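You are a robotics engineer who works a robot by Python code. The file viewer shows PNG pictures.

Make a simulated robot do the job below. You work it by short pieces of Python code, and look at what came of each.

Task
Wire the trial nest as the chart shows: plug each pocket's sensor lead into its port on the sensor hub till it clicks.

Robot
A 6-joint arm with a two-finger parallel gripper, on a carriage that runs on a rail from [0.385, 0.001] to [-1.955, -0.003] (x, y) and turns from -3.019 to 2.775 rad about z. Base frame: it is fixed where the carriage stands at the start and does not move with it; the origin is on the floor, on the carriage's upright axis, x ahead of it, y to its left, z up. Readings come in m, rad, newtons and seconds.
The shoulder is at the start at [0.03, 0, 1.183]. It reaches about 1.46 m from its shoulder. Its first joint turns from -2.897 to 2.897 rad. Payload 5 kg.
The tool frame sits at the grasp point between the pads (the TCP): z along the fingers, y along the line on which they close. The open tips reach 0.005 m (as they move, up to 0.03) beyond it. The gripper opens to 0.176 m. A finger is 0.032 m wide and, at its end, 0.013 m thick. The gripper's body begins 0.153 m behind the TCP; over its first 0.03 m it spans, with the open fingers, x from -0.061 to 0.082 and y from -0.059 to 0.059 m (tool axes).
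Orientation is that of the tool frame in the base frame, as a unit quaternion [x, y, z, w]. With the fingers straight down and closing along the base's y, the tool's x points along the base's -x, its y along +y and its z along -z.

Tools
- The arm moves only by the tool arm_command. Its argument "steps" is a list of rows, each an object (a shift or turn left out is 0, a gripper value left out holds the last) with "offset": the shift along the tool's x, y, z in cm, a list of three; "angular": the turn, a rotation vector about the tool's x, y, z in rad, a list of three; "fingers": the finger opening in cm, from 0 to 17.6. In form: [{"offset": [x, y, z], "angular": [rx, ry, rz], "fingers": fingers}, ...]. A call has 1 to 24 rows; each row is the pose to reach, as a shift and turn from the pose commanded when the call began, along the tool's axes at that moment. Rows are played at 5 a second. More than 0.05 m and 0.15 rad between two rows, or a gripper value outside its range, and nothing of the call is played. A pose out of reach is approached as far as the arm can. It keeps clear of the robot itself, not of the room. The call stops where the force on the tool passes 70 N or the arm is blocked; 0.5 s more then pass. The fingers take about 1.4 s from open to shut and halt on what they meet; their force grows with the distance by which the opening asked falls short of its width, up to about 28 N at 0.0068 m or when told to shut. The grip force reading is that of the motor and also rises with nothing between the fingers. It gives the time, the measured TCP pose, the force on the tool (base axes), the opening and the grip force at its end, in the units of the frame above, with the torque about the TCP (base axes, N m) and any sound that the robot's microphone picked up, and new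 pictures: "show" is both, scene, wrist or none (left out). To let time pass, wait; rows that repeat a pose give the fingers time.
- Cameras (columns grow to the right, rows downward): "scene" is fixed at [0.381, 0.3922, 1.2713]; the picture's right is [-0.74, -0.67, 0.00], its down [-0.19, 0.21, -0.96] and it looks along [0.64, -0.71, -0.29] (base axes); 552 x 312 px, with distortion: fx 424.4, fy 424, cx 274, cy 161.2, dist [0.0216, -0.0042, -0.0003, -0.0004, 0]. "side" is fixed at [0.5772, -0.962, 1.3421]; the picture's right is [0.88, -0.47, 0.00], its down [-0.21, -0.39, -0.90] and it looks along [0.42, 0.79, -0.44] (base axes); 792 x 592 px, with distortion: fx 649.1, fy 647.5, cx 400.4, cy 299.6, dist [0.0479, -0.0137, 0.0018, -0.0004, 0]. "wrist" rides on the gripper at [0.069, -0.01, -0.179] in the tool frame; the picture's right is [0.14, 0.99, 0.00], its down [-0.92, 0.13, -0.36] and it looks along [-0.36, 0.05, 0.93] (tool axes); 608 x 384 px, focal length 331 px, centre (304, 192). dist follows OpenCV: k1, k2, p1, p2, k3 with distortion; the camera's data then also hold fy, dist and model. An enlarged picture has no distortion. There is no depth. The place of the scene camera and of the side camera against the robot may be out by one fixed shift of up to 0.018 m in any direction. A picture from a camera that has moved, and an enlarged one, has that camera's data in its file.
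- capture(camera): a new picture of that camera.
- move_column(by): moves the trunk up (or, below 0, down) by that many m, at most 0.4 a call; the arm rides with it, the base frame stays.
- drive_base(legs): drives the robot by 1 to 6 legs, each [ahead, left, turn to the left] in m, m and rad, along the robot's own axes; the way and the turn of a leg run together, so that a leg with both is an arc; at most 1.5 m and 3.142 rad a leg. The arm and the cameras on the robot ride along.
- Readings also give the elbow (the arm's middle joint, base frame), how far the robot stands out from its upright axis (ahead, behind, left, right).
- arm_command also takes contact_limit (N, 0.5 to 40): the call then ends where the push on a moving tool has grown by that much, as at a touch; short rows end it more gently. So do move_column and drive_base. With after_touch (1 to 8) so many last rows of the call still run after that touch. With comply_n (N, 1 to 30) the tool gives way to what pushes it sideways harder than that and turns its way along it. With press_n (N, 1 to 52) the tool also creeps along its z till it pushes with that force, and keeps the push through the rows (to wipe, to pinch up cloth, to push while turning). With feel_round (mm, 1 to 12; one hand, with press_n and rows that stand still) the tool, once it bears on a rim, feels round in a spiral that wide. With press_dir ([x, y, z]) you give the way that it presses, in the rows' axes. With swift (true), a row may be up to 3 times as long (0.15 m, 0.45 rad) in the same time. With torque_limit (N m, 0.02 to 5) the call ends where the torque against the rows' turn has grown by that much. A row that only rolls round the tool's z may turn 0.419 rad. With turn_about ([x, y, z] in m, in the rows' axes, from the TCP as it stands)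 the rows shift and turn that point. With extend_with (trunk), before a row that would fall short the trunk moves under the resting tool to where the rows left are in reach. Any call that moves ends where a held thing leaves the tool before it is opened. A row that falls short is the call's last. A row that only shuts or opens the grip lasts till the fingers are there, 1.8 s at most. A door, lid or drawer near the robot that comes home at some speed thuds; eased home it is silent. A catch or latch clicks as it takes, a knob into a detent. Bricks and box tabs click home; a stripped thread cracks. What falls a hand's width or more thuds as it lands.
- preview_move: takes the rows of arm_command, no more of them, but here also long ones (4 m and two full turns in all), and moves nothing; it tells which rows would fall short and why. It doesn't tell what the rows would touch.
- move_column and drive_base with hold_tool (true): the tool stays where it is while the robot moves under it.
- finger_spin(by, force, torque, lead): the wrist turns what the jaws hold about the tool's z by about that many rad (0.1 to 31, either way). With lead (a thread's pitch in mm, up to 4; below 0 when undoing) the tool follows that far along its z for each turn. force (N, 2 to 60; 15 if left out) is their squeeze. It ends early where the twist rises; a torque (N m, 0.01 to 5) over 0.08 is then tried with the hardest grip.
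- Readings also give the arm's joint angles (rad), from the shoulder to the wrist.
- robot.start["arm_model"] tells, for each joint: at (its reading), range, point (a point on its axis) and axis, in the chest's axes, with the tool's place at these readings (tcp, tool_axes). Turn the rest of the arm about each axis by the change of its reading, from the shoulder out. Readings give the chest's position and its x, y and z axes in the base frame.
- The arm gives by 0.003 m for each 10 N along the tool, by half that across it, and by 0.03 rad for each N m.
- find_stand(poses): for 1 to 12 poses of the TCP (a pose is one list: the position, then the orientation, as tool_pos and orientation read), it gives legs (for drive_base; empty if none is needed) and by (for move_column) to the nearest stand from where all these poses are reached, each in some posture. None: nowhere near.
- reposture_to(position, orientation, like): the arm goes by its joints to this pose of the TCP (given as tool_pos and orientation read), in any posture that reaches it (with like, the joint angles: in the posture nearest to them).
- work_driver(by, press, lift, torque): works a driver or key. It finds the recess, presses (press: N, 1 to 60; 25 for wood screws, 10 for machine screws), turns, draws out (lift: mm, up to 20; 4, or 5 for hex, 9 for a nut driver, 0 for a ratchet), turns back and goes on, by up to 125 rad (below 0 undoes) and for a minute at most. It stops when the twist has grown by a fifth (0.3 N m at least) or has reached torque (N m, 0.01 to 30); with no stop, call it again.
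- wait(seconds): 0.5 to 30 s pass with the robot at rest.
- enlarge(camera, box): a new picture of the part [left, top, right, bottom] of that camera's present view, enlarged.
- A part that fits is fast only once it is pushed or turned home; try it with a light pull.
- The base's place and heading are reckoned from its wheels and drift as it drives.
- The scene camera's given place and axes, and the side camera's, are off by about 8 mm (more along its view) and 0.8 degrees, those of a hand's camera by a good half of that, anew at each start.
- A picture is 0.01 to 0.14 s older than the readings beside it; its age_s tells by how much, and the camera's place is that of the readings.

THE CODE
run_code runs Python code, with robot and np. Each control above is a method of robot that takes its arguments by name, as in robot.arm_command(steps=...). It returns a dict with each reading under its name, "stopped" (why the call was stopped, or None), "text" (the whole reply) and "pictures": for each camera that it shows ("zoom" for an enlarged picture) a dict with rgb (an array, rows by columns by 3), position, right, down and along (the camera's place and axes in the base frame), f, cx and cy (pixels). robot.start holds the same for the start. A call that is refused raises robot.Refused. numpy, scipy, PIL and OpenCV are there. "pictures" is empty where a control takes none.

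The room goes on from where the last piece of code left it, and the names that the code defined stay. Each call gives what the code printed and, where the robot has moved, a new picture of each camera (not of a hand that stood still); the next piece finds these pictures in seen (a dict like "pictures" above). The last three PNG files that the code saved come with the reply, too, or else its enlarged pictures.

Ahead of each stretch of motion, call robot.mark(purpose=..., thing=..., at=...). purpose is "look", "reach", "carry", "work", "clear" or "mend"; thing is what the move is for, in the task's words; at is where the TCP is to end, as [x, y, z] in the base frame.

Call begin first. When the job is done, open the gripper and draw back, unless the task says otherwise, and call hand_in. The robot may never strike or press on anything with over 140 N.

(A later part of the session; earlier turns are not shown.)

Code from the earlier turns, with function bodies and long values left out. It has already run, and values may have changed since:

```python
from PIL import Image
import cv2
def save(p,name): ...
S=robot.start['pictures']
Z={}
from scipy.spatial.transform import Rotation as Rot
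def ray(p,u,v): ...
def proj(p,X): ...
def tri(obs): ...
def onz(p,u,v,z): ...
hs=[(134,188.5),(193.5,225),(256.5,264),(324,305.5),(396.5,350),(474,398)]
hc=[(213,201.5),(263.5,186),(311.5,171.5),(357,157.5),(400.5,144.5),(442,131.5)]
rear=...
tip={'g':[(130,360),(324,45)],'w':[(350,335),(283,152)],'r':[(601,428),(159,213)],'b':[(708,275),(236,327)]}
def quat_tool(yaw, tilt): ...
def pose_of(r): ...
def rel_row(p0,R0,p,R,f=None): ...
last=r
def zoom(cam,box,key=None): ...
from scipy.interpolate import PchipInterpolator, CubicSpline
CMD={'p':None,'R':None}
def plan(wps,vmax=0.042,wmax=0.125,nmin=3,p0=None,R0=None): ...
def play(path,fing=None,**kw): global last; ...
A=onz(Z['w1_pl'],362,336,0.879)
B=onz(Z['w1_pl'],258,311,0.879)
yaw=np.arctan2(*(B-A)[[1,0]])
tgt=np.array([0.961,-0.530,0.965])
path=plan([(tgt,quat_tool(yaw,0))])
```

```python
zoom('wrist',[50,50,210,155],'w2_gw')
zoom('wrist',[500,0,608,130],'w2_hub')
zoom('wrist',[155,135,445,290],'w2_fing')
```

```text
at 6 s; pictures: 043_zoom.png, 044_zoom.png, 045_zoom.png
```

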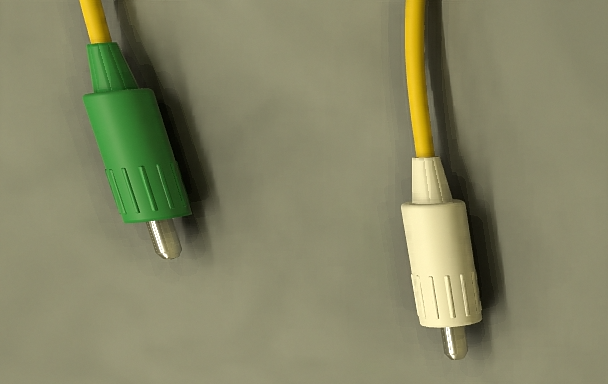

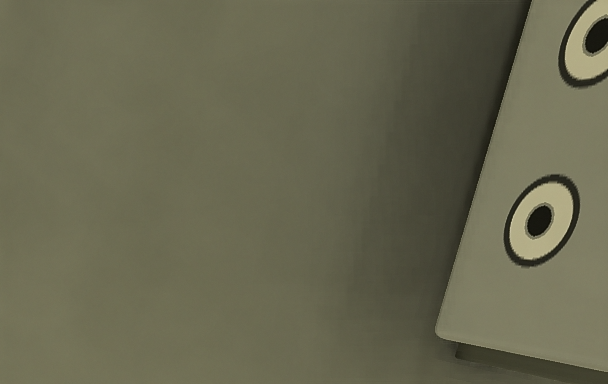

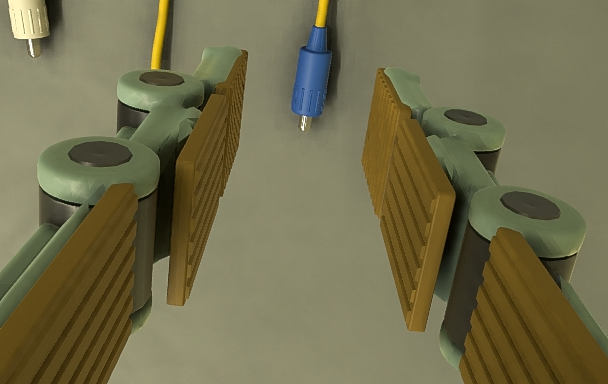

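```python
from scipy.optimize import least_squares
def dark_centre(p,u,v,rad=14,thr=None):
    g=p['rgb'].astype(float).mean(2)
    u0,v0=int(round(u)),int(round(v))
    x0,y0=max(0,u0-rad),max(0,v0-rad)
    s=g[y0:v0+rad+1,x0:u0+rad+1]
    c=np.median(g[v0-1:v0+2,u0-1:u0+2])
    t=thr if thr else (c+np.percentile(s,90))/2*0.85
    n,lab=cv2.connectedComponents((s<t).astype(np.uint8))
    m=lab==lab[v0-y0,u0-x0]
    ys,xs=np.nonzero(m)
    return xs.mean()+x0,ys.mean()+y0
OBS=[]  # (pic, name, u, v, sigma)
for k in ['hub_side','pl_side','a','zb','zport']: Z[k]['cam']='side'
for k in ['hub_scene','pl_scene','c']: Z[k]['cam']='scene'
def add(k,name,u,v,s=1.2): OBS.append((k,name,u,v,s))
hw=[(512,191),(425,181),(337,171),(248,161),(158,151),(67,141)]
for i in range(6):
    for k,L in(('hub_side',hs),('hub_scene',hc),('w1_hub',hw)):
        c=dark_centre(Z[k],*L[i]);add(k,f'H{i+1}',*c,0.5)
        if np.hypot(c[0]-L[i][0],c[1]-L[i][1])>1.5: print(k,i,c,L[i])
add('w2_hub','H6',*dark_centre(Z['w2_hub'],539,220,25),0.8)
for k in rear:
    a,b,c=rear[k];add('pl_side','R'+k,*a,2);add('pl_scene','R'+k,*c,2)
    add('pl_side','T'+k,*tip[k][0],2.5)
for k,(a,b) in {'w':((428,62),(315,48)),'r':((272,164),(162,138)),'b':((362,336),(259,311))}.items():
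    add('w1_pl','R'+k,*a,1.5);add('w1_pl','T'+k,*b,2)
add('w2_b','Rb',316,73,1.5);add('w2_b','Tb',286,261,2.5);add('zb','Tb',511,461,3);add('zb','Rb',229,141,5)
add('w2_gw','Rg',102,44,2);add('w2_gw','Tg',171,256,3);add('w2_gw','Rw',426,158,2);add('w2_gw','Tw',456,357,3)
add('w1_nest','nestB',215,97,2);add('s_nest','nestB',201,441,2)
add('w1_nest','bolt',151,219,2);add('s_nest','bolt',369,400,2)
add('w1_nest','L4a',420,188,1.2);add('s_nest','L4a',120,222,1.5);add('c','L4a',95,73,2)
add('w1_nest','L4b',390,287,1.2);add('s_nest','L4b',233,199,1.5)
# check L4 in scene is the right corner later
OBS=[o for o in OBS if not(o[0]=='c')]
# finger hinge caps: name F<state><level><ysign><xsign>
for k,L in {'w2_fing':{'F2l-+':(161,78),'F2u-+':(100,154),'F2l++':(465,117),'F2u++':(530,204)},
 'c2_fing':{'F2u++':(170,48),'F2l++':(166,148),'F2u-+':(298,75),'F2l-+':(288,179)},
 's2_fing':{'F2u--':(261,189),'F2l--':(246,407),'F2u+-':(602,115),'F2l+-':(568,329)},
 's1_fing':{'F1u++':(97,40),'F1l++':(108,244),'F1u-+':(506,101),'F1l-+':(500,359)},
 'c1_fing':{'F1u++':(157,56),'F1l++':(156,184),'F1u-+':(442,71),'F1l-+':(434,177)}}.items():
    for n,uv in L.items(): add(k,n,*uv,1.2)
def camR(p):
    M=np.c_[p['right'],p['down'],p['along']];return Rot.from_matrix(M)
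WP=[(S['wrist'],(np.array(robot.start['tool_pos']),np.array(robot.start['orientation'])))]+[(Z[k],Z[k]['tool']) for k in('w1_hub','w2_b')]
for p,(tp,tq) in WP:
    Rt=Rot.from_quat(tq);print(Rt.inv().apply(p['position']-tp),(Rt.inv()*camR(p)).as_rotvec())
```

```text
[ 0.0702 -0.0089 -0.1788] [-0.3047 -0.2672  1.4159]
[ 0.0682 -0.0094 -0.1798] [-0.3068 -0.2674  1.4126]
[ 0.0699 -0.0102 -0.1781] [-0.3056 -0.2635  1.4156]
at 6 s; pictures: none, as the robot has not moved
```

```python
POSEKEY={'w1':'w1_hub','s1':'w1_hub','c1':'w1_hub','w2':'w2_b','s2':'w2_b','c2':'w2_b'}
READ=list(WP)
MN0p=np.array([0.069,-0.01,-0.179]);MN0R=Rot.from_rotvec([-0.3057,-0.2660,1.4147])
CAL={}
def run_ba(verbose=True,init=None):
    names=sorted({o[1] for o in OBS if o[1][0]!='F'})
    fn=sorted({o[1][:3] for o in OBS if o[1][0]=='F'})
    poses=sorted(set(POSEKEY.values()))
    X0=[]
    for n in names:
        ob=[(Z[o[0]],o[2],o[3]) for o in OBS if o[1]==n]
        X0.append(tri(ob)[0])
    x0=np.r_[np.zeros(24),np.zeros(6*len(poses)),0.019,np.tile([0.035,-0.02],len(fn)),np.ravel(X0)]
    def unpack(x):
        d={'side':x[0:6],'scene':x[6:12],'wrist':x[12:18],'mn':x[18:24]};i=24
        d['pose']={k:x[i+6*j:i+6*j+6] for j,k in enumerate(poses)};i+=6*len(poses)
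        d['hx']=x[i];i+=1
        d['F']={k:x[i+2*j:i+2*j+2] for j,k in enumerate(fn)};i+=2*len(fn)
        d['X']={k:x[i+3*j:i+3*j+3] for j,k in enumerate(names)}
        return d
    def res(x,detail=False):
        d=unpack(x);out=[];det=[]
        mnp=MN0p+d['mn'][:3];mnR=MN0R*Rot.from_rotvec(d['mn'][3:])
        T={};C={}
        for k in poses:
            p=Z[k];Rc=camR(p)*Rot.from_rotvec(d['pose'][k][3:]);pc=p['position']+d['pose'][k][:3]
            Rt=Rc*mnR.inv();T[k]=(pc-Rt.apply(mnp),Rt.as_matrix())
            C[k]=(pc+Rc.apply(d['wrist'][:3]),(Rc*Rot.from_rotvec(d['wrist'][3:])).as_matrix())
            out+=list(d['pose'][k][:3]/0.0004)+list(d['pose'][k][3:]/0.001)
        for c in('side','scene'):
            C[c]=(S[c]['position']+d[c][:3],(camR(S[c])*Rot.from_rotvec(d[c][3:])).as_matrix())
            out+=list(d[c][:3]/0.012)+list(d[c][3:]/0.012)
        out+=list(d['wrist'][:3]/0.004)+list(d['wrist'][3:]/0.007)+list(d['mn'][:3]/0.0004)
        for p,(tp,tq) in READ:
            Rt=camR(p)*mnR.inv()
            out+=list((p['position']-Rt.apply(mnp)-tp)/0.0008)+list((Rt*Rot.from_quat(tq).inv()).as_rotvec()/0.002)
        for k,n,u,v,s in OBS:
            p=Z[k]
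            pc,M=C[POSEKEY[k.split('_')[0]]] if p['cam']=='wrist' else C[p['cam']]
            if n[0]=='F':
                tp,Mt=T[POSEKEY[k.split('_')[0]]];y,z=d['F'][n[:3]]
                X=tp+Mt@np.array([d['hx']*(1 if n[4]=='+' else -1),y*(1 if n[3]=='+' else -1),z])
            else: X=d['X'][n]
            q=M.T@(X-pc);e=np.array([p['cx']+p['f']*q[0]/q[2]-u,p['cy']+p['f']*q[1]/q[2]-v])
            out+=list(e/s);det.append((k,n,e.round(1),(e*q[2]/p['f']*1000).round(2)))
        return det if detail else np.array(out)
    so=least_squares(res,x0,loss='soft_l1',f_scale=2,x_scale=0.001)
    d=unpack(so.x);CAL.update(d)
    cov=np.linalg.inv(so.jac.T@so.jac);sd=unpack(np.sqrt(np.diag(cov)))
    print('cost',so.cost,len(so.fun)-len(so.x))
    for k in('side','scene','wrist','mn'):print(k,d[k]*1000,'+-',(sd[k]*1000).round(1))
    print('hx',d['hx'],d['F'])
    for k in names:print(k,d['X'][k],(sd['X'][k]*1000).round(1))
    if verbose:
        for t in res(so.x,True):
            if np.abs(t[3]).max()>0.5:print(t)
run_ba()
```

```text
cost 20.253944224733697 98
side [  3.7768  -1.296  -14.7036 -10.7199  -0.5097  -4.735 ] +- [1.6 1.7 4.2 1.7 2.  1.4]
scene [  4.1137  -7.3329 -16.3416 -10.0944   1.7382  -8.7714] +- [2.9 2.4 4.4 2.  2.3 1.8]
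wrist [ 0.6304  2.6353 -2.2661 -1.6428  7.7063  7.2362] +- [0.4 1.6 3.7 2.  1.6 1.8]
mn [ 0.3319  0.1338  0.0308  0.4421 -0.4942 -0.0173] +- [0.3 0.3 0.3 1.1 1.  1.2]
hx 0.017799222251849097 {'F1l': array([ 0.1058, -0.0423]), 'F1u': array([ 0.1068, -0.092 ]), 'F2l': array([ 0.0381, -0.0174]), 'F2u': array([ 0.0392, -0.0674])}
H1 [ 1.1547 -0.2721  0.9113] [1.  0.9 4.1]
H2 [ 1.1548 -0.3101  0.9113] [1.  0.8 4.1]
H3 [ 1.155  -0.348   0.9112] [1.  0.8 4.1]
H4 [ 1.1552 -0.3859  0.911 ] [1.  0.7 4.1]
H5 [ 1.1554 -0.4239  0.9109] [1.  0.7 4.1]
H6 [ 1.1556 -0.4618  0.9109] [1.  0.7 4.1]
L4a [ 1.0602 -0.0525  0.8911] [1.2 1.5 4.2]
L4b [ 1.0945 -0.0517  0.8907] [1.3 1.5 4.2]
Rb [ 0.9697 -0.519   0.858 ] [0.6 0.6 4.2]
Rg [ 0.7795 -0.4674  0.8581] [0.7 0.7 4.2]
Rr [ 0.8988 -0.5562  0.858 ] [0.7 0.8 4.2]
Rw [ 0.8477 -0.4891  0.8581] [0.6 0.6 4.2]
Tb [ 0.9648 -0.5657  0.8575] [0.7 0.7 4.2]
Tg [ 0.7855 -0.5137  0.8574] [0.9 0.9 4.2]
Tr [ 0.895  -0.6027  0.8578] [0.9 0.9 4.3]
Tw [ 0.8495 -0.5359  0.8579] [0.7 0.8 4.2]
bolt [ 1.0977 -0.1179  0.8592] [1.4 1.5 4.3]
nestB [ 1.0561 -0.105   0.8513] [1.3 1.5 4.3]
('pl_scene', 'Rw', array([-1.9,  0. ]), array([-0.77,  0.01]))
('pl_scene', 'Rb', array([-2.3, -0.7]), array([-0.99, -0.28]))
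('zb', 'Rb', array([ 5.8, -0. ]), array([ 0.55, -0.  ]))
('c2_fing', 'F2u++', array([0.3, 1.1]), array([0.13, 0.54]))
('c2_fing', 'F2u-+', array([-0.3,  1.1]), array([-0.13,  0.53]))
at 6 s; pictures: none, as the robot has not moved
```

```python
def cal(p,cam=None,key=None):
    cam=cam or p['cam'];q=dict(p);d=CAL[cam]
    if cam=='wrist':
        Rc=camR(p);pc=np.array(p['position'])
        if key in CAL['pose']: Rc=Rc*Rot.from_rotvec(CAL['pose'][key][3:]);pc=pc+CAL['pose'][key][:3]
        q['position']=pc+Rc.apply(d[:3]);M=(Rc*Rot.from_rotvec(d[3:])).as_matrix()
    else:
        q['position']=S[cam]['position']+d[:3];M=(camR(S[cam])*Rot.from_rotvec(d[3:])).as_matrix()
    q['right'],q['down'],q['along']=M.T
    return q
def toolpose(p):
    mnp=MN0p+CAL['mn'][:3];mnR=MN0R*Rot.from_rotvec(CAL['mn'][3:])
    Rt=camR(p)*mnR.inv();return np.array(p['position'])-Rt.apply(mnp),Rt
tp,Rt=toolpose(Z['w2_b']);print(tp,Rt.as_quat(),(Rt*CMD['R'].inv()).as_rotvec())
s2,c2,w2=cal(Z['s2_fing']),cal(Z['c2_fing']),cal(Z['w2_b'],key='w2_b')
for ob in [[(s2,387,446),(c2,190,240),(w2,421,151)],[(s2,471,523),(c2,231,231)]]:
    X,e=tri(ob);print(X,e,'tool',Rt.inv().apply(X-tp))
# draw plug model on zooms
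def circ(c,ax,r,n=40):
    ax=ax/np.linalg.norm(ax);a=np.cross(ax,[0,0,1]);a/=np.linalg.norm(a);b=np.cross(ax,a)
    t=np.linspace(0,2*np.pi,n);return c+r*(np.outer(np.cos(t),a)+np.outer(np.sin(t),b))
def draw(p,curves,name,scale=1,col=(255,0,255)):
    im=np.ascontiguousarray(p['rgb'].copy())
    if scale!=1: im=cv2.resize(im,None,fx=scale,fy=scale,interpolation=cv2.INTER_CUBIC)
    for c in curves:
        uv=np.array([proj(p,x) for x in c]);uv=(uv+0.5)*scale-0.5
        cv2.polylines(im,[np.round(uv*16).astype(np.int32)],False,col,1,cv2.LINE_AA,4)
    Image.fromarray(im).save(name);return im
PIN=0.010;BODY=0.027;RAD=0.008
def plug_curves(T,d):
    return [circ(T,d,0.0015),circ(T-d*0.002,d,0.0025),circ(T-d*PIN,d,0.0025),circ(T-d*PIN,d,RAD),circ(T-d*(PIN+BODY),d,RAD),circ(T-d*0.047,d,0.0035)]
T=CAL['X']['Tb'];d=T-CAL['X']['Rb'];print(np.linalg.norm(d));d/=np.linalg.norm(d);print(d,np.degrees(np.arctan2(d[1],d[0])))
draw(cal(Z['zb']),plug_curves(T,d),'o1.png');draw(w2,plug_curves(T,d),'o2.png',2)
```

```text
[ 0.9633 -0.5293  0.9655] [0.7408 0.6717 0.0032 0.0013] [ 0.0025 -0.0065  0.0014]
[ 0.986  -0.5161  0.9383] [np.float64(0.2), np.float64(0.2), np.float64(0.2)] tool [0.0153 0.0211 0.0274]
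[ 0.983  -0.5476  0.9377] [np.float64(0.6), np.float64(0.6)] tool [-0.0163  0.0212  0.0279]
0.04692921710153003
[-0.1042 -0.9945 -0.0088] -95.98043476440452
at 6 s; pictures: o1.png, o2.png
```

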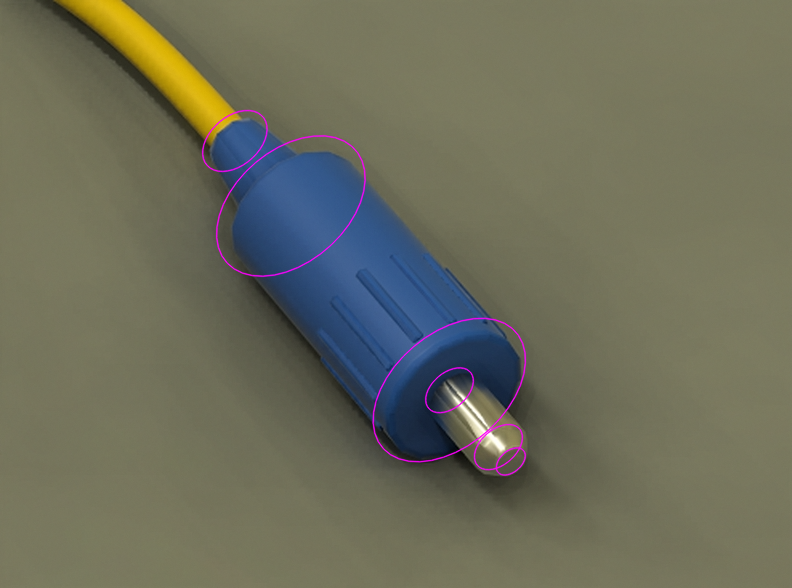

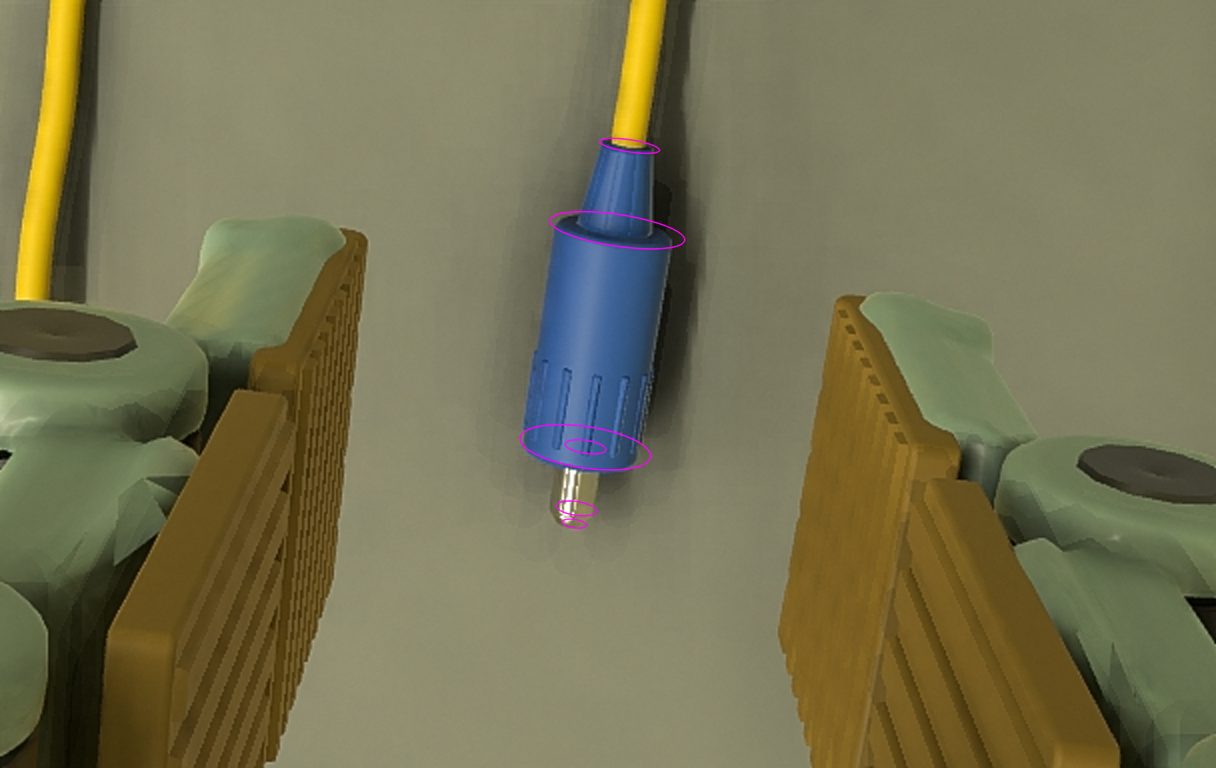

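```python
PIN=0.0095;BODY=0.0265;RAD=0.0073;ZAX=0.858
def plug_curves(T,d):
    return [circ(T,d,0.0015),circ(T-d*0.002,d,0.0028),circ(T-d*PIN,d,0.0028),circ(T-d*PIN,d,RAD),circ(T-d*(PIN+BODY),d,0.007),circ(T-d*0.047,d,0.003)]
def sync():
    p=robot.capture(camera='wrist')['pictures']['wrist']
    CMD['p'],CMD['R']=toolpose(p);return p
def now():
    p=robot.capture(camera='wrist')['pictures']['wrist'];return toolpose(p)
for i in range(3):
    a,b=now();print(a,b.as_quat())
sync()
d[2]=0;d/=np.linalg.norm(d);yaw=np.arctan2(d[1],d[0])
g=T-d*0.032;g[2]=0.8803
Rg=quat_tool(yaw,0)
path=plan([(g+[0,0,0.03],Rg),(g,Rg)],vmax=0.025)
print(g,len(path))
robot.mark(purpose='reach',thing="pocket 4's sensor lead (blue plug)",at=list(g))
r=play(path,fing=list(np.linspace(3.7,3.0,len(path))))
a,b=now();print(a,(b*Rg.inv()).as_rotvec())
zoom('side',[470,400,600,500],'t');zoom('wrist',[225,115,385,215],'t2')
```

```text
[ 0.9633 -0.5293  0.9655] [0.7408 0.6717 0.0032 0.0013]
[ 0.9633 -0.5293  0.9655] [0.7408 0.6717 0.0032 0.0013]
[ 0.9633 -0.5293  0.9655] [0.7408 0.6717 0.0032 0.0013]
[ 0.9682 -0.5339  0.8803] 6
time: 7.6
tool_pos: [0.9672, -0.5345, 0.8802]
orientation: [0.744, 0.669, -0.002, 0.001]
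wrist_force: [1.0, 0.4, 1.0]
moment: [0.0, 0.02, 0.0]
gripper_width: 0.03
gripper_force: 0.0
joint angles: [0.707, 0.86, 0.0, 1.669, -0.007, 0.611, 0.983]
elbow: [0.7335, -0.3315, 1.5716]
joints allow a turn about the tool's z of: [1.92, -4.014]
trunk travel left (down, up): [-0.15, 0.2]
robot x, y, heading: [0.3037, -0.0021, 0.007]
stands out: [0.733, 2.49, 0.359, 0.61]
chest position: [0.3043, 0.0012, 1.1831]
chest axes: [[1.0, 0.0063, 0.0001], [-0.0063, 1.0, 0.0], [-0.0001, 0.0, 1.0]]
meas-cmd mm [-0.9739 -0.6259 -0.1   ] rot [-0.0042  0.0016 -0.0017]
[ 0.9682 -0.5345  0.8803] [-0.004   0.0008 -0.0025]
at 8 s; pictures: scene, wrist, side, 052_zoom.png, 053_zoom.png
```

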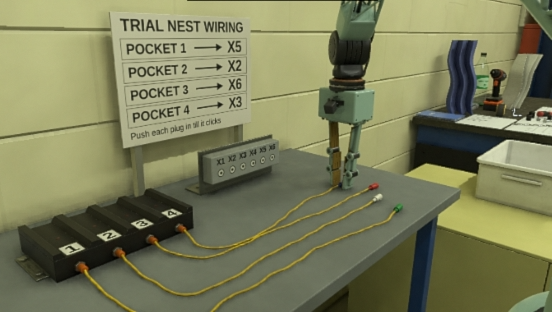

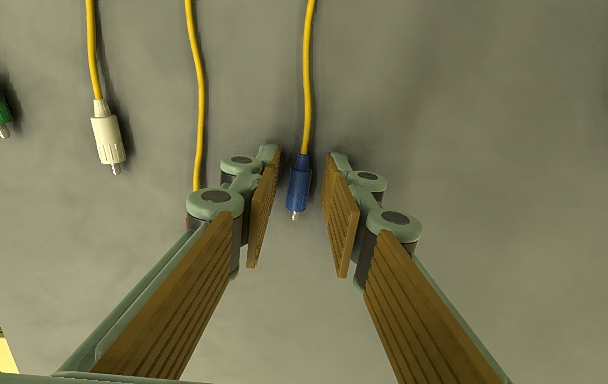

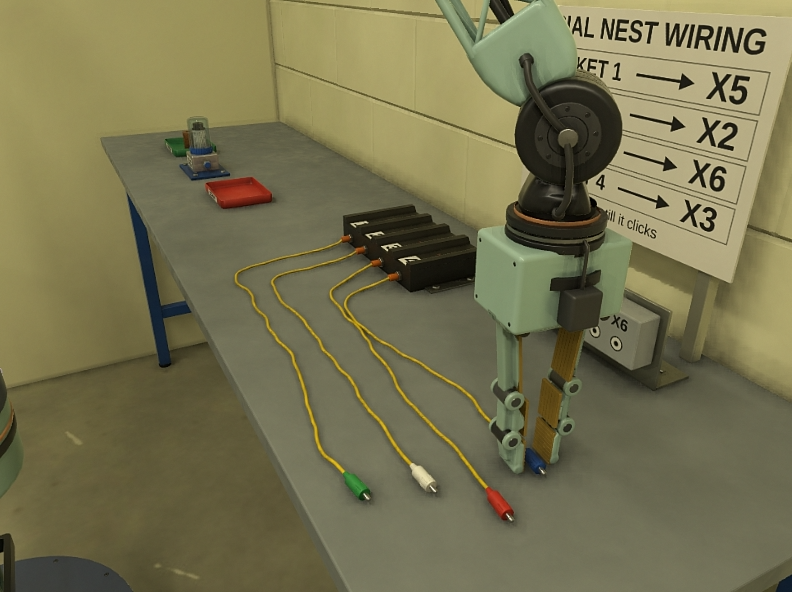

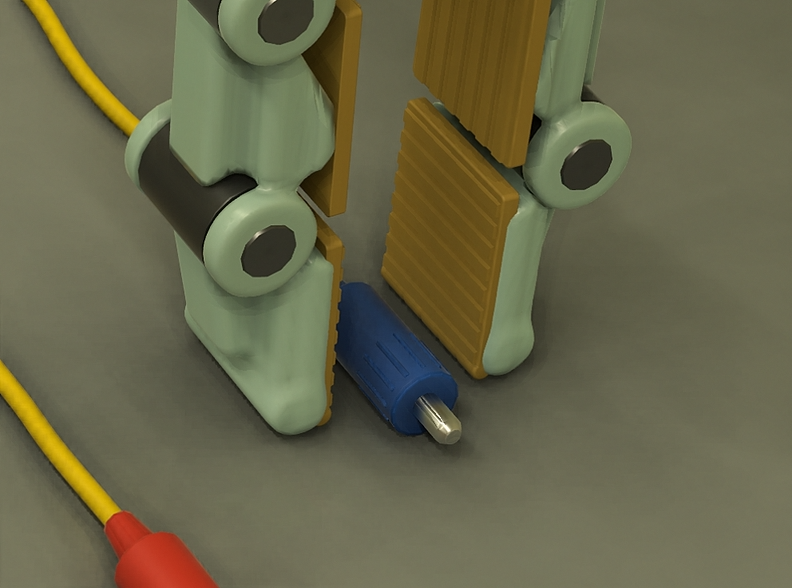

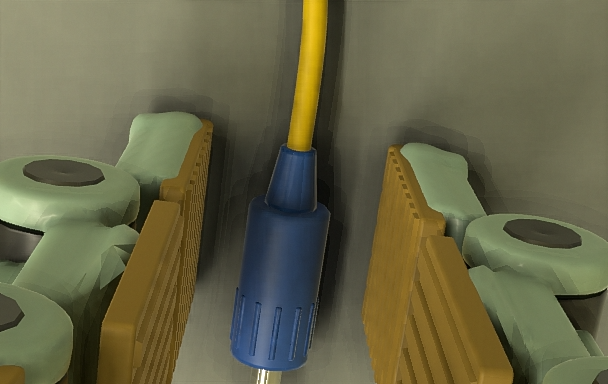

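```python
r=play([(CMD['p'],CMD['R'])],fing=0.0)
a,b=now();print(a,(b*Rg.inv()).as_rotvec())
zoom('side',[490,425,570,485],'gb_s');zoom('wrist',[240,145,360,235],'gb_w')
```

```text
time: 8.3
tool_pos: [0.9673, -0.5345, 0.8803]
orientation: [0.744, 0.669, -0.002, 0.001]
wrist_force: [0.1, -0.4, -0.5]
mean force: [0.08, -0.08, 0.12]
moment: [0.01, -0.02, 0.03]
gripper_width: 0.0141
gripper_force: 27.8
joint angles: [0.707, 0.86, 0.0, 1.669, -0.007, 0.611, 0.983]
elbow: [0.7335, -0.3315, 1.5716]
joints allow a turn about the tool's z of: [1.92, -4.014]
trunk travel left (down, up): [-0.15, 0.2]
robot x, y, heading: [0.3037, -0.0021, 0.007]
stands out: [0.733, 2.49, 0.359, 0.61]
chest position: [0.3045, -0.0, 1.1809]
chest axes: [[1.0, 0.0063, 0.0], [-0.0063, 1.0, 0.0], [0.0, 0.0, 1.0]]
meas-cmd mm [-0.8739 -0.6259  0.    ] rot [-0.0042  0.0016 -0.0017]
[ 0.9682 -0.5345  0.8803] [-0.0041  0.0006 -0.0025]
at 8 s; pictures: scene, wrist, side, 057_zoom.png, 058_zoom.png
```

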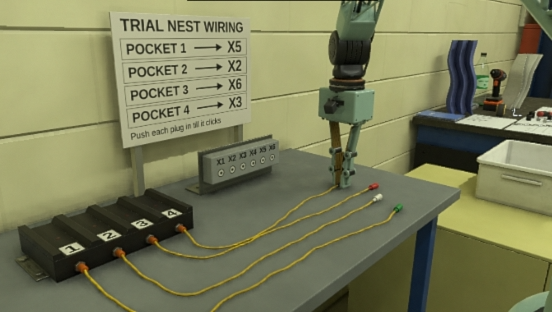

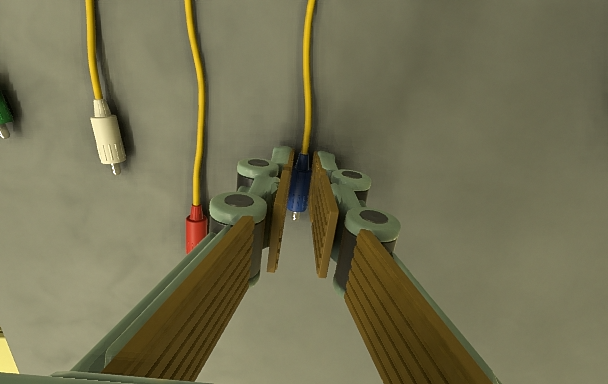

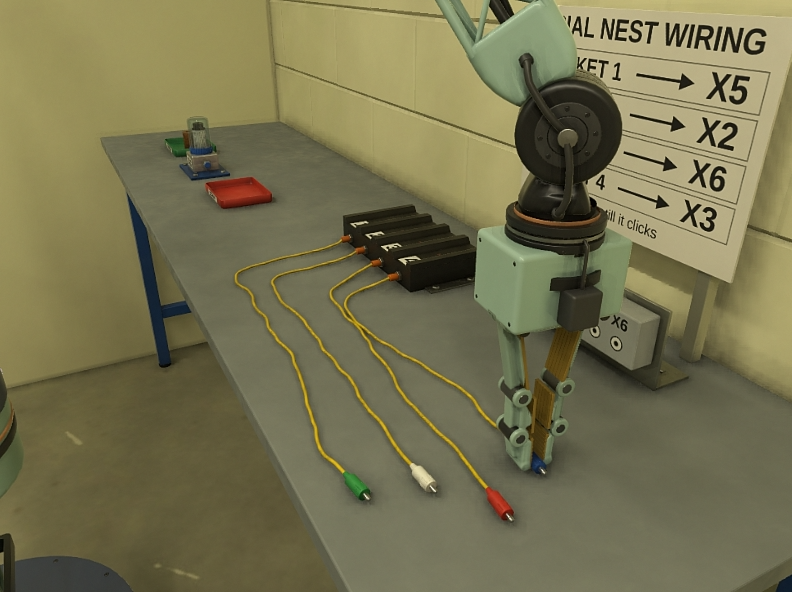

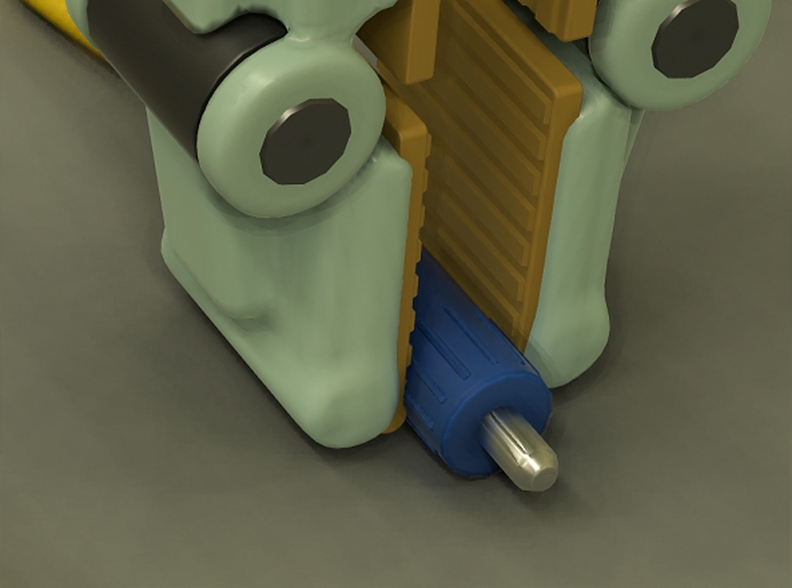

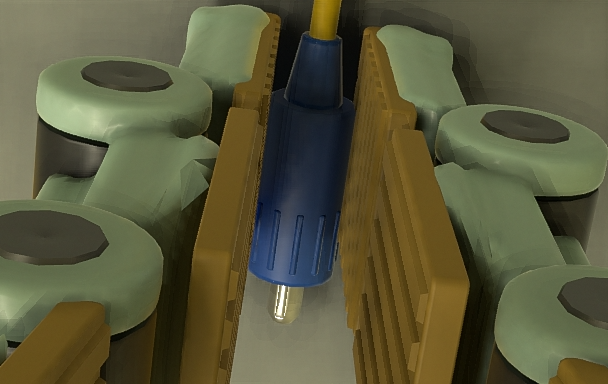

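```python
tp,Rt=toolpose(Z['gb_w'])
X,e=tri([(cal(Z['gb_s']),544,479),(cal(Z['gb_w']),283,321)]);tipT=Rt.inv().apply(X-tp);print(X,e,tipT)
Xr=onz(cal(Z['gb_w']),322,39,X[2]);print(Xr,Rt.inv().apply(Xr-tp))
dd=(X-Xr)/np.linalg.norm(X-Xr)
draw(cal(Z['gb_s']),plug_curves(X,dd),'o1.png');draw(cal(Z['gb_w']),plug_curves(X,dd),'o2.png',2)
print(Rt.inv().apply(dd))
```

```text
[ 0.9648 -0.5666  0.8586] [np.float64(0.2), np.float64(0.2)] [-0.0322  0.0001  0.0218]
[ 0.97   -0.5201  0.8586] [0.0146 0.0002 0.0216]
[-1.     -0.0034  0.0041]
at 8 s; pictures: o1.png, o2.png
```

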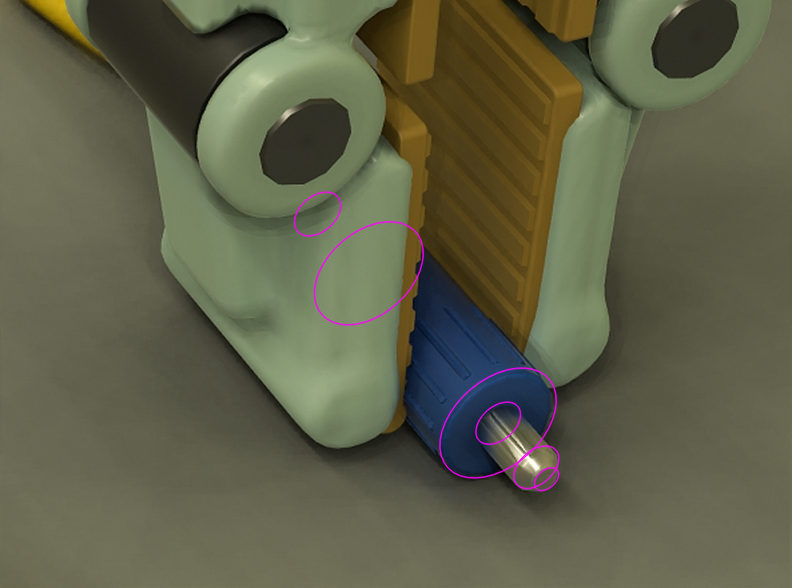

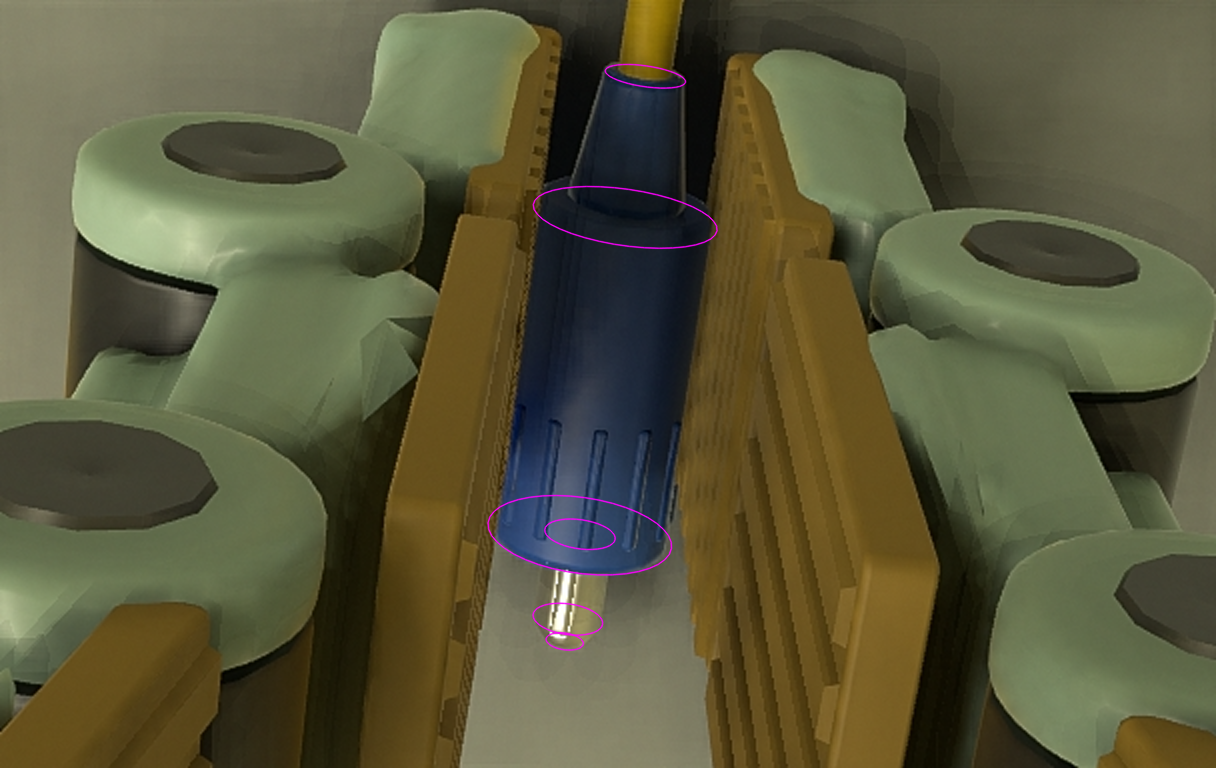

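```python
HY=0.005;RH=quat_tool(HY,0);DH=np.array([np.cos(HY),np.sin(HY),0])
def tcp_for(port,gap,tipT,R=RH): return CAL['X'][port]-DH*gap-R.apply(tipT)
sync()
p0=CMD['p'].copy();y0=yaw
pre=tcp_for('H3',0.018,tipT)
wps=[(p0+[0.002,0.004,0.035],quat_tool(y0+0.05,0)),(np.array([1.01,-0.43,0.965]),quat_tool(y0*0.45,0)),(pre+[-0.035,-0.005,0.008],quat_tool(-0.06,0)),(pre,RH)]
path=plan(wps,vmax=0.03);print(len(path),pre)
robot.mark(purpose='carry',thing="pocket 4's plug (blue) to port X3",at=list(pre))
r=play(path)
a,b=now();print(a-pre,(b*RH.inv()).as_rotvec())
def zoom_at(cam,X,w,key=None):
    base=cal(robot.capture(camera=cam)['pictures'][cam],cam)
    u,v=proj(base,X);H,W=base['rgb'].shape[:2];h=w*H/W
    u=min(max(u,w/2),W-w/2);v=min(max(v,h/2),H-h/2)
    return zoom(cam,[u-w/2,v-h/2,u+w/2,v+h/2],key)
M=CAL['X']['H3']-DH*0.015
zoom_at('side',M,120,'s3_a');zoom_at('scene',M,90,'c3_a');zoom_at('wrist',M,190,'w3_a')
```

```text
17 [ 1.1048 -0.3484  0.933 ]
time: 12.3
tool_pos: [1.1029, -0.3498, 0.9313]
orientation: [-0.001, 1.0, 0.003, 0.001]
wrist_force: [-1.3, -0.3, -0.3]
moment: [0.01, -0.04, -0.01]
gripper_width: 0.0141
gripper_force: 27.4
joint angles: [0.436, 0.819, 0.0, 1.616, 0.007, 0.707, -0.436]
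elbow: [0.7954, -0.2098, 1.5933]
joints allow a turn about the tool's z of: [3.316, -2.443]
trunk travel left (down, up): [-0.15, 0.2]
robot x, y, heading: [0.3036, -0.0021, 0.007]
stands out: [0.866, 2.49, 0.359, 0.422]
chest position: [0.3044, -0.0, 1.1809]
chest axes: [[1.0, 0.0063, 0.0], [-0.0063, 1.0, 0.0], [0.0, 0.0, 1.0]]
meas-cmd mm [-1.8805 -1.4357 -1.698 ] rot [ 0.006 -0.002 -0.003]
[-0.0018  0.0002 -0.0002] [ 0.0053  0.0005 -0.002 ]
at 12 s; pictures: scene, wrist, side, 064_zoom.png, 066_zoom.png, 068_zoom.png
```

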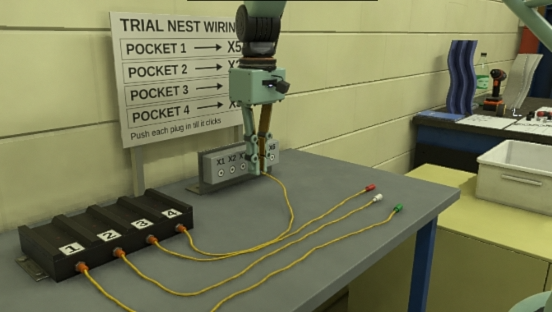

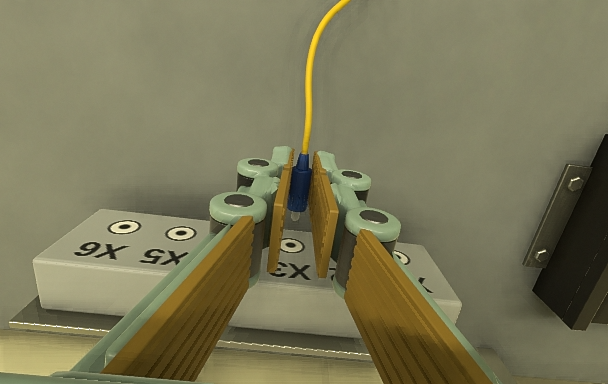

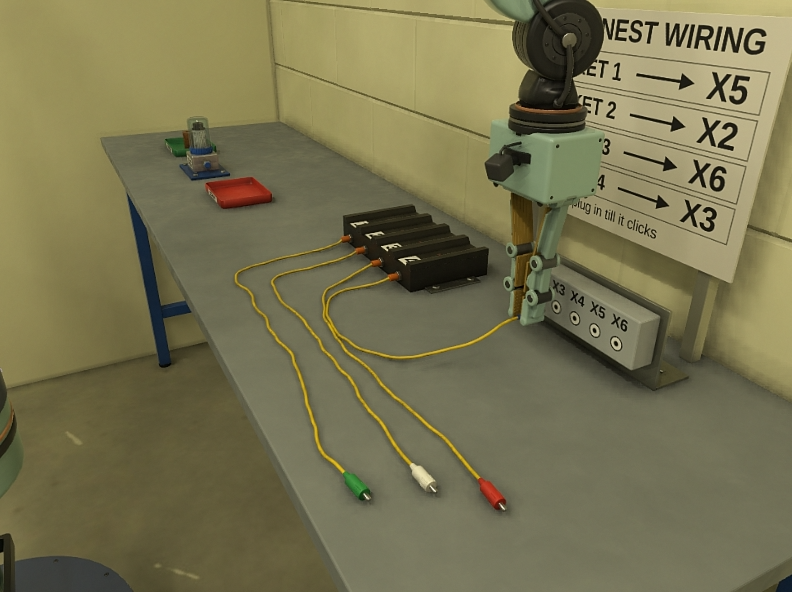

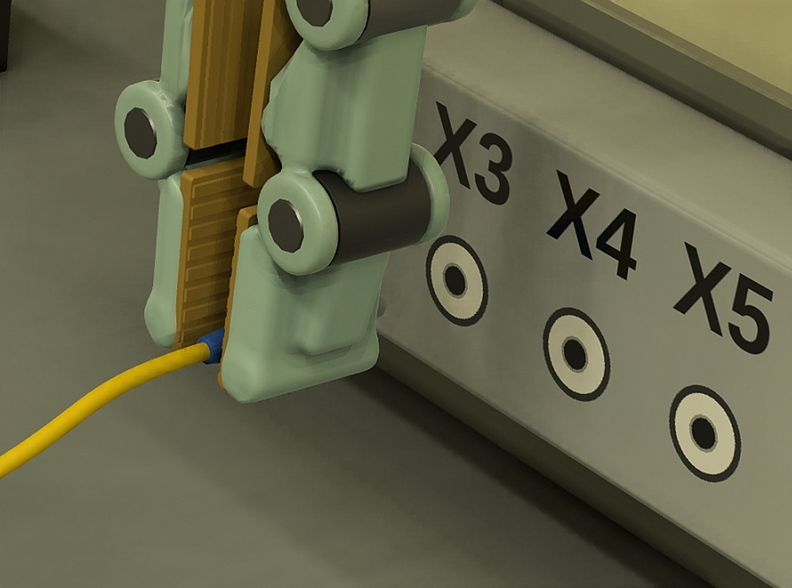

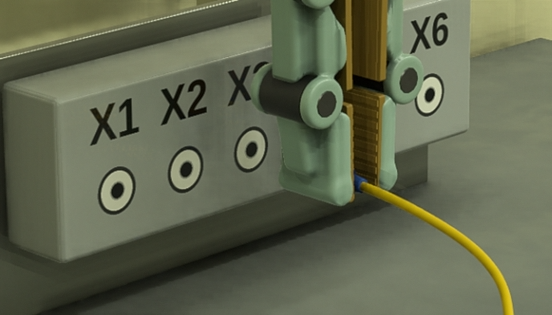

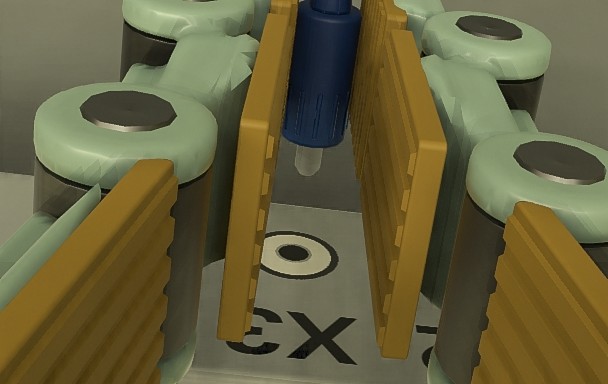

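```python
zoom('wrist',[90,200,210,270],'w3_b')
POSEKEY.update({'w3':'w3_a','s3':'w3_a','c3':'w3_a'})
READ.append((Z['w3_a'],Z['w3_a']['tool']));READ.append((Z['gb_w'],Z['gb_w']['tool']))
add('w3_a','H3',*dark_centre(Z['w3_a'],293,253,22),0.7)
for n in('H5','H6'):
    uv=proj(cal(Z['w3_b']),CAL['X'][n]);c=dark_centre(Z['w3_b'],*uv,30);print(n,uv,c);add('w3_b',n,*c,1.0)
print(proj(cal(Z['w3_a']),CAL['X']['H3']),OBS[-3])
for k,L in {'s3_a':{'F3l++':(140,133),'F3l-+':(286,225)},'c3_a':{'F3l++':(326.5,104),'F3l-+':(408,79)},'w3_a':{'F3u-+':(127,108),'F3u++':(561,161),'F3l++':(497,26)}}.items():
    for n,uv in L.items(): add(k,n,*uv,1.2)
add('s3_a','H3',*dark_centre(Z['s3_a'],455,280,28),1);add('c3_a','H3',*dark_centre(Z['c3_a'],252,150,14),0.7)
run_ba()
tp,Rt=toolpose(Z['w3_a'])
w3,s3,c3=cal(Z['w3_a'],key='w3_a'),cal(Z['s3_a']),cal(Z['c3_a'])
Tw=tp+Rt.apply(tipT);dw=Rt.apply([-1,0,0]);print('tip',Tw,'hole-tip',CAL['X']['H3']-Tw)
cur=plug_curves(Tw,dw)+[circ(CAL['X']['H3'],DH,0.0035),np.array([Tw,Tw+dw*0.02])]
draw(w3,cur,'o1.png',2);draw(s3,cur,'o2.png');draw(c3,cur,'o3.png',2)
```

```text
H5 [465.7692 183.5794] (np.float64(461.4644696189495), np.float64(181.63233779608652))
H6 [180.8811 152.174 ] (np.float64(175.89150460593655), np.float64(149.86693961105425))
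[294.513  253.6332] ('w3_a', 'H3', np.float64(293.06233062330625), np.float64(252.53387533875338), 0.7)
cost 33.99725228359685 130
side [  4.4051  -0.267  -14.7325 -10.7597  -0.4691  -4.5209] +- [1.3 1.4 4.1 1.5 1.6 1.2]
scene [  6.0825  -8.871  -16.322  -10.0837   2.7468  -8.7745] +- [2.1 2.  4.3 1.8 1.8 1.6]
wrist [ 0.3247  2.9346 -2.0982 -0.9303  7.5238  7.3418] +- [0.3 1.5 3.7 1.6 1.3 1.4]
mn [ 0.2969  0.3656 -0.1214  0.7542 -0.2764 -0.1563] +- [0.3 0.3 0.3 0.9 0.8 0.9]
hx 0.017729357361007437 {'F1l': array([ 0.1056, -0.0426]), 'F1u': array([ 0.1067, -0.0922]), 'F2l': array([ 0.038, -0.018]), 'F2u': array([ 0.039 , -0.0678]), 'F3l': array([ 0.0247, -0.0195]), 'F3u': array([ 0.0255, -0.0694])}
H1 [ 1.154  -0.2728  0.9122] [0.6 0.5 4. ]
H2 [ 1.1541 -0.3107  0.9121] [0.6 0.5 4. ]
H3 [ 1.1543 -0.3486  0.912 ] [0.6 0.5 4. ]
H4 [ 1.1545 -0.3864  0.9119] [0.6 0.5 4. ]
H5 [ 1.1547 -0.4243  0.9118] [0.5 0.5 4. ]
H6 [ 1.1548 -0.4621  0.9118] [0.5 0.5 4. ]
L4a [ 1.0598 -0.0538  0.8921] [0.9 1.  4.1]
L4b [ 1.0939 -0.053   0.8918] [1.  1.  4.1]
Rb [ 0.9694 -0.5191  0.859 ] [0.5 0.5 4. ]
Rg [ 0.7797 -0.4675  0.8591] [0.7 0.6 4. ]
Rr [ 0.8986 -0.5562  0.859 ] [0.6 0.7 4.1]
Rw [ 0.8477 -0.4892  0.8591] [0.5 0.6 4. ]
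Tb [ 0.9645 -0.5656  0.8586] [0.6 0.6 4. ]
Tg [ 0.7857 -0.5136  0.8584] [0.8 0.8 4.1]
Tr [ 0.8948 -0.6026  0.8589] [0.8 0.8 4.1]
Tw [ 0.8495 -0.5359  0.8589] [0.7 0.7 4.1]
bolt [ 1.0971 -0.119   0.8602] [1.  1.1 4.1]
nestB [ 1.0556 -0.1061  0.8524] [1.  1.1 4.1]
('pl_scene', 'Rw', array([-1.9,  0. ]), array([-0.77,  0.  ]))
('pl_scene', 'Rb', array([-2.4, -0.7]), array([-1.04, -0.29]))
('zb', 'Rb', array([ 5.6, -0.1]), array([ 0.53, -0.01]))
('c2_fing', 'F2u++', array([0.2, 1.1]), array([0.1 , 0.54]))
('c2_fing', 'F2u-+', array([-0.4,  1.1]), array([-0.17,  0.54]))
('c3_a', 'F3l-+', array([1.2, 0.7]), array([0.51, 0.28]))
('w3_a', 'F3l++', array([-5. ,  0.5]), array([-0.81,  0.08]))
tip [ 1.1353 -0.3482  0.9108] hole-tip [ 0.019  -0.0004  0.0012]
at 12 s; pictures: o1.png, o2.png, o3.png
```

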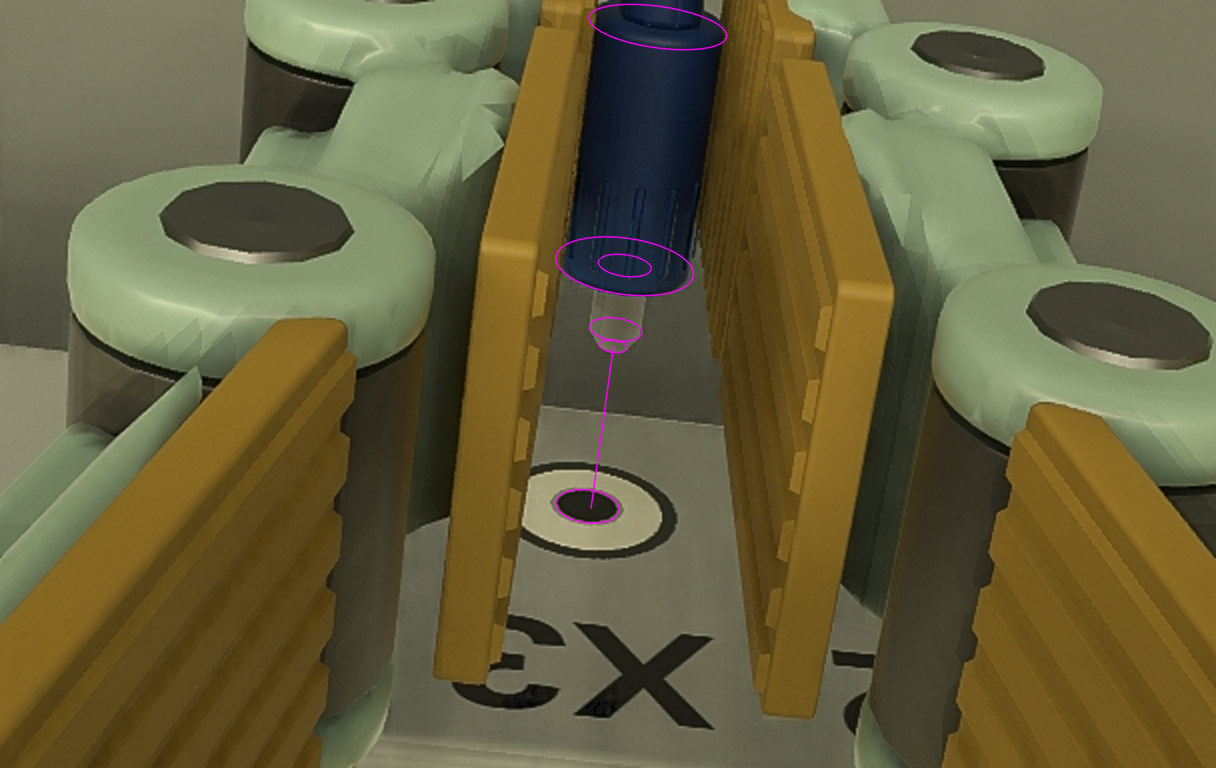

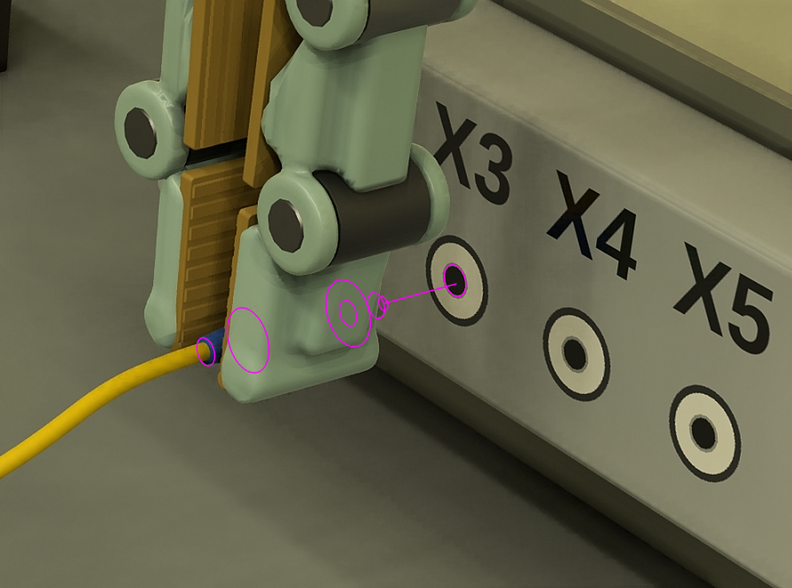

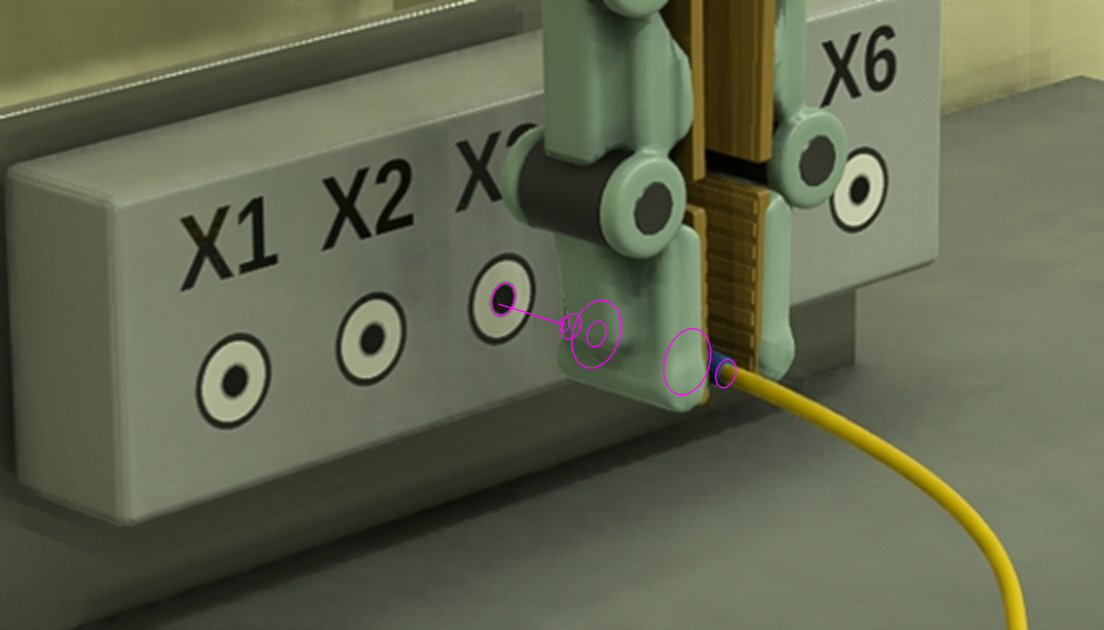

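```python
tpg,Rtg=toolpose(Z['gb_w'])
X,e=tri([(cal(Z['gb_s']),544,479),(cal(Z['gb_w']),283,321)]);tipT=Rtg.inv().apply(X-tpg);print(X,e,tipT)
sync()
print('hole-tip',CAL['X']['H3']-(CMD['p']+CMD['R'].apply(tipT)))
gaps=[0.013,0.007,0.003,0.0,-0.003,-0.006,-0.008,-0.010,-0.0115,-0.013]
path=[(tcp_for('H3',g_,tipT),RH) for g_ in gaps]
robot.mark(purpose='work',thing="push pocket 4's plug into port X3 till it clicks",at=list(tcp_for('H3',-0.0105,tipT)))
r=play(path,contact_limit=22)
a,b=now();print('tip-hole',a+b.apply(tipT)-CAL['X']['H3'],(b*RH.inv()).as_rotvec())
M=CAL['X']['H3']-DH*0.01
zoom_at('side',M,120,'t1');zoom_at('wrist',M,130,'t2')
```

```text
[ 0.9646 -0.5664  0.8595] [np.float64(0.1), np.float64(0.1)] [-0.032   0.0001  0.0208]
hole-tip [ 0.0193 -0.0004  0.0002]
time: 14.7
tool_pos: [1.1329, -0.349, 0.9333]
orientation: [-0.004, 1.0, -0.002, -0.005]
wrist_force: [-11.0, -2.6, 1.8]
moment: [-0.04, 0.19, -0.03]
gripper_width: 0.0141
gripper_force: 27.5
joint angles: [0.415, 0.852, 0.0, 1.532, -0.014, 0.764, -0.407]
elbow: [0.808, -0.2052, 1.5809]
joints allow a turn about the tool's z of: [3.316, -2.618]
trunk travel left (down, up): [-0.15, 0.2]
robot x, y, heading: [0.3037, -0.0021, 0.007]
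stands out: [0.899, 2.49, 0.359, 0.417]
chest position: [0.3041, -0.0001, 1.1809]
chest axes: [[1.0, 0.0063, 0.0004], [-0.0063, 1.0, 0.0001], [-0.0004, -0.0001, 1.0]]
heard: snap
meas-cmd mm [-2.3927 -0.2623  0.4472] rot [-0.004  0.01   0.003]
tip-hole [0.0098 0.0005 0.0001] [-0.0063  0.0114  0.0034]
at 15 s; pictures: scene, wrist, side, 075_zoom.png, 077_zoom.png
```

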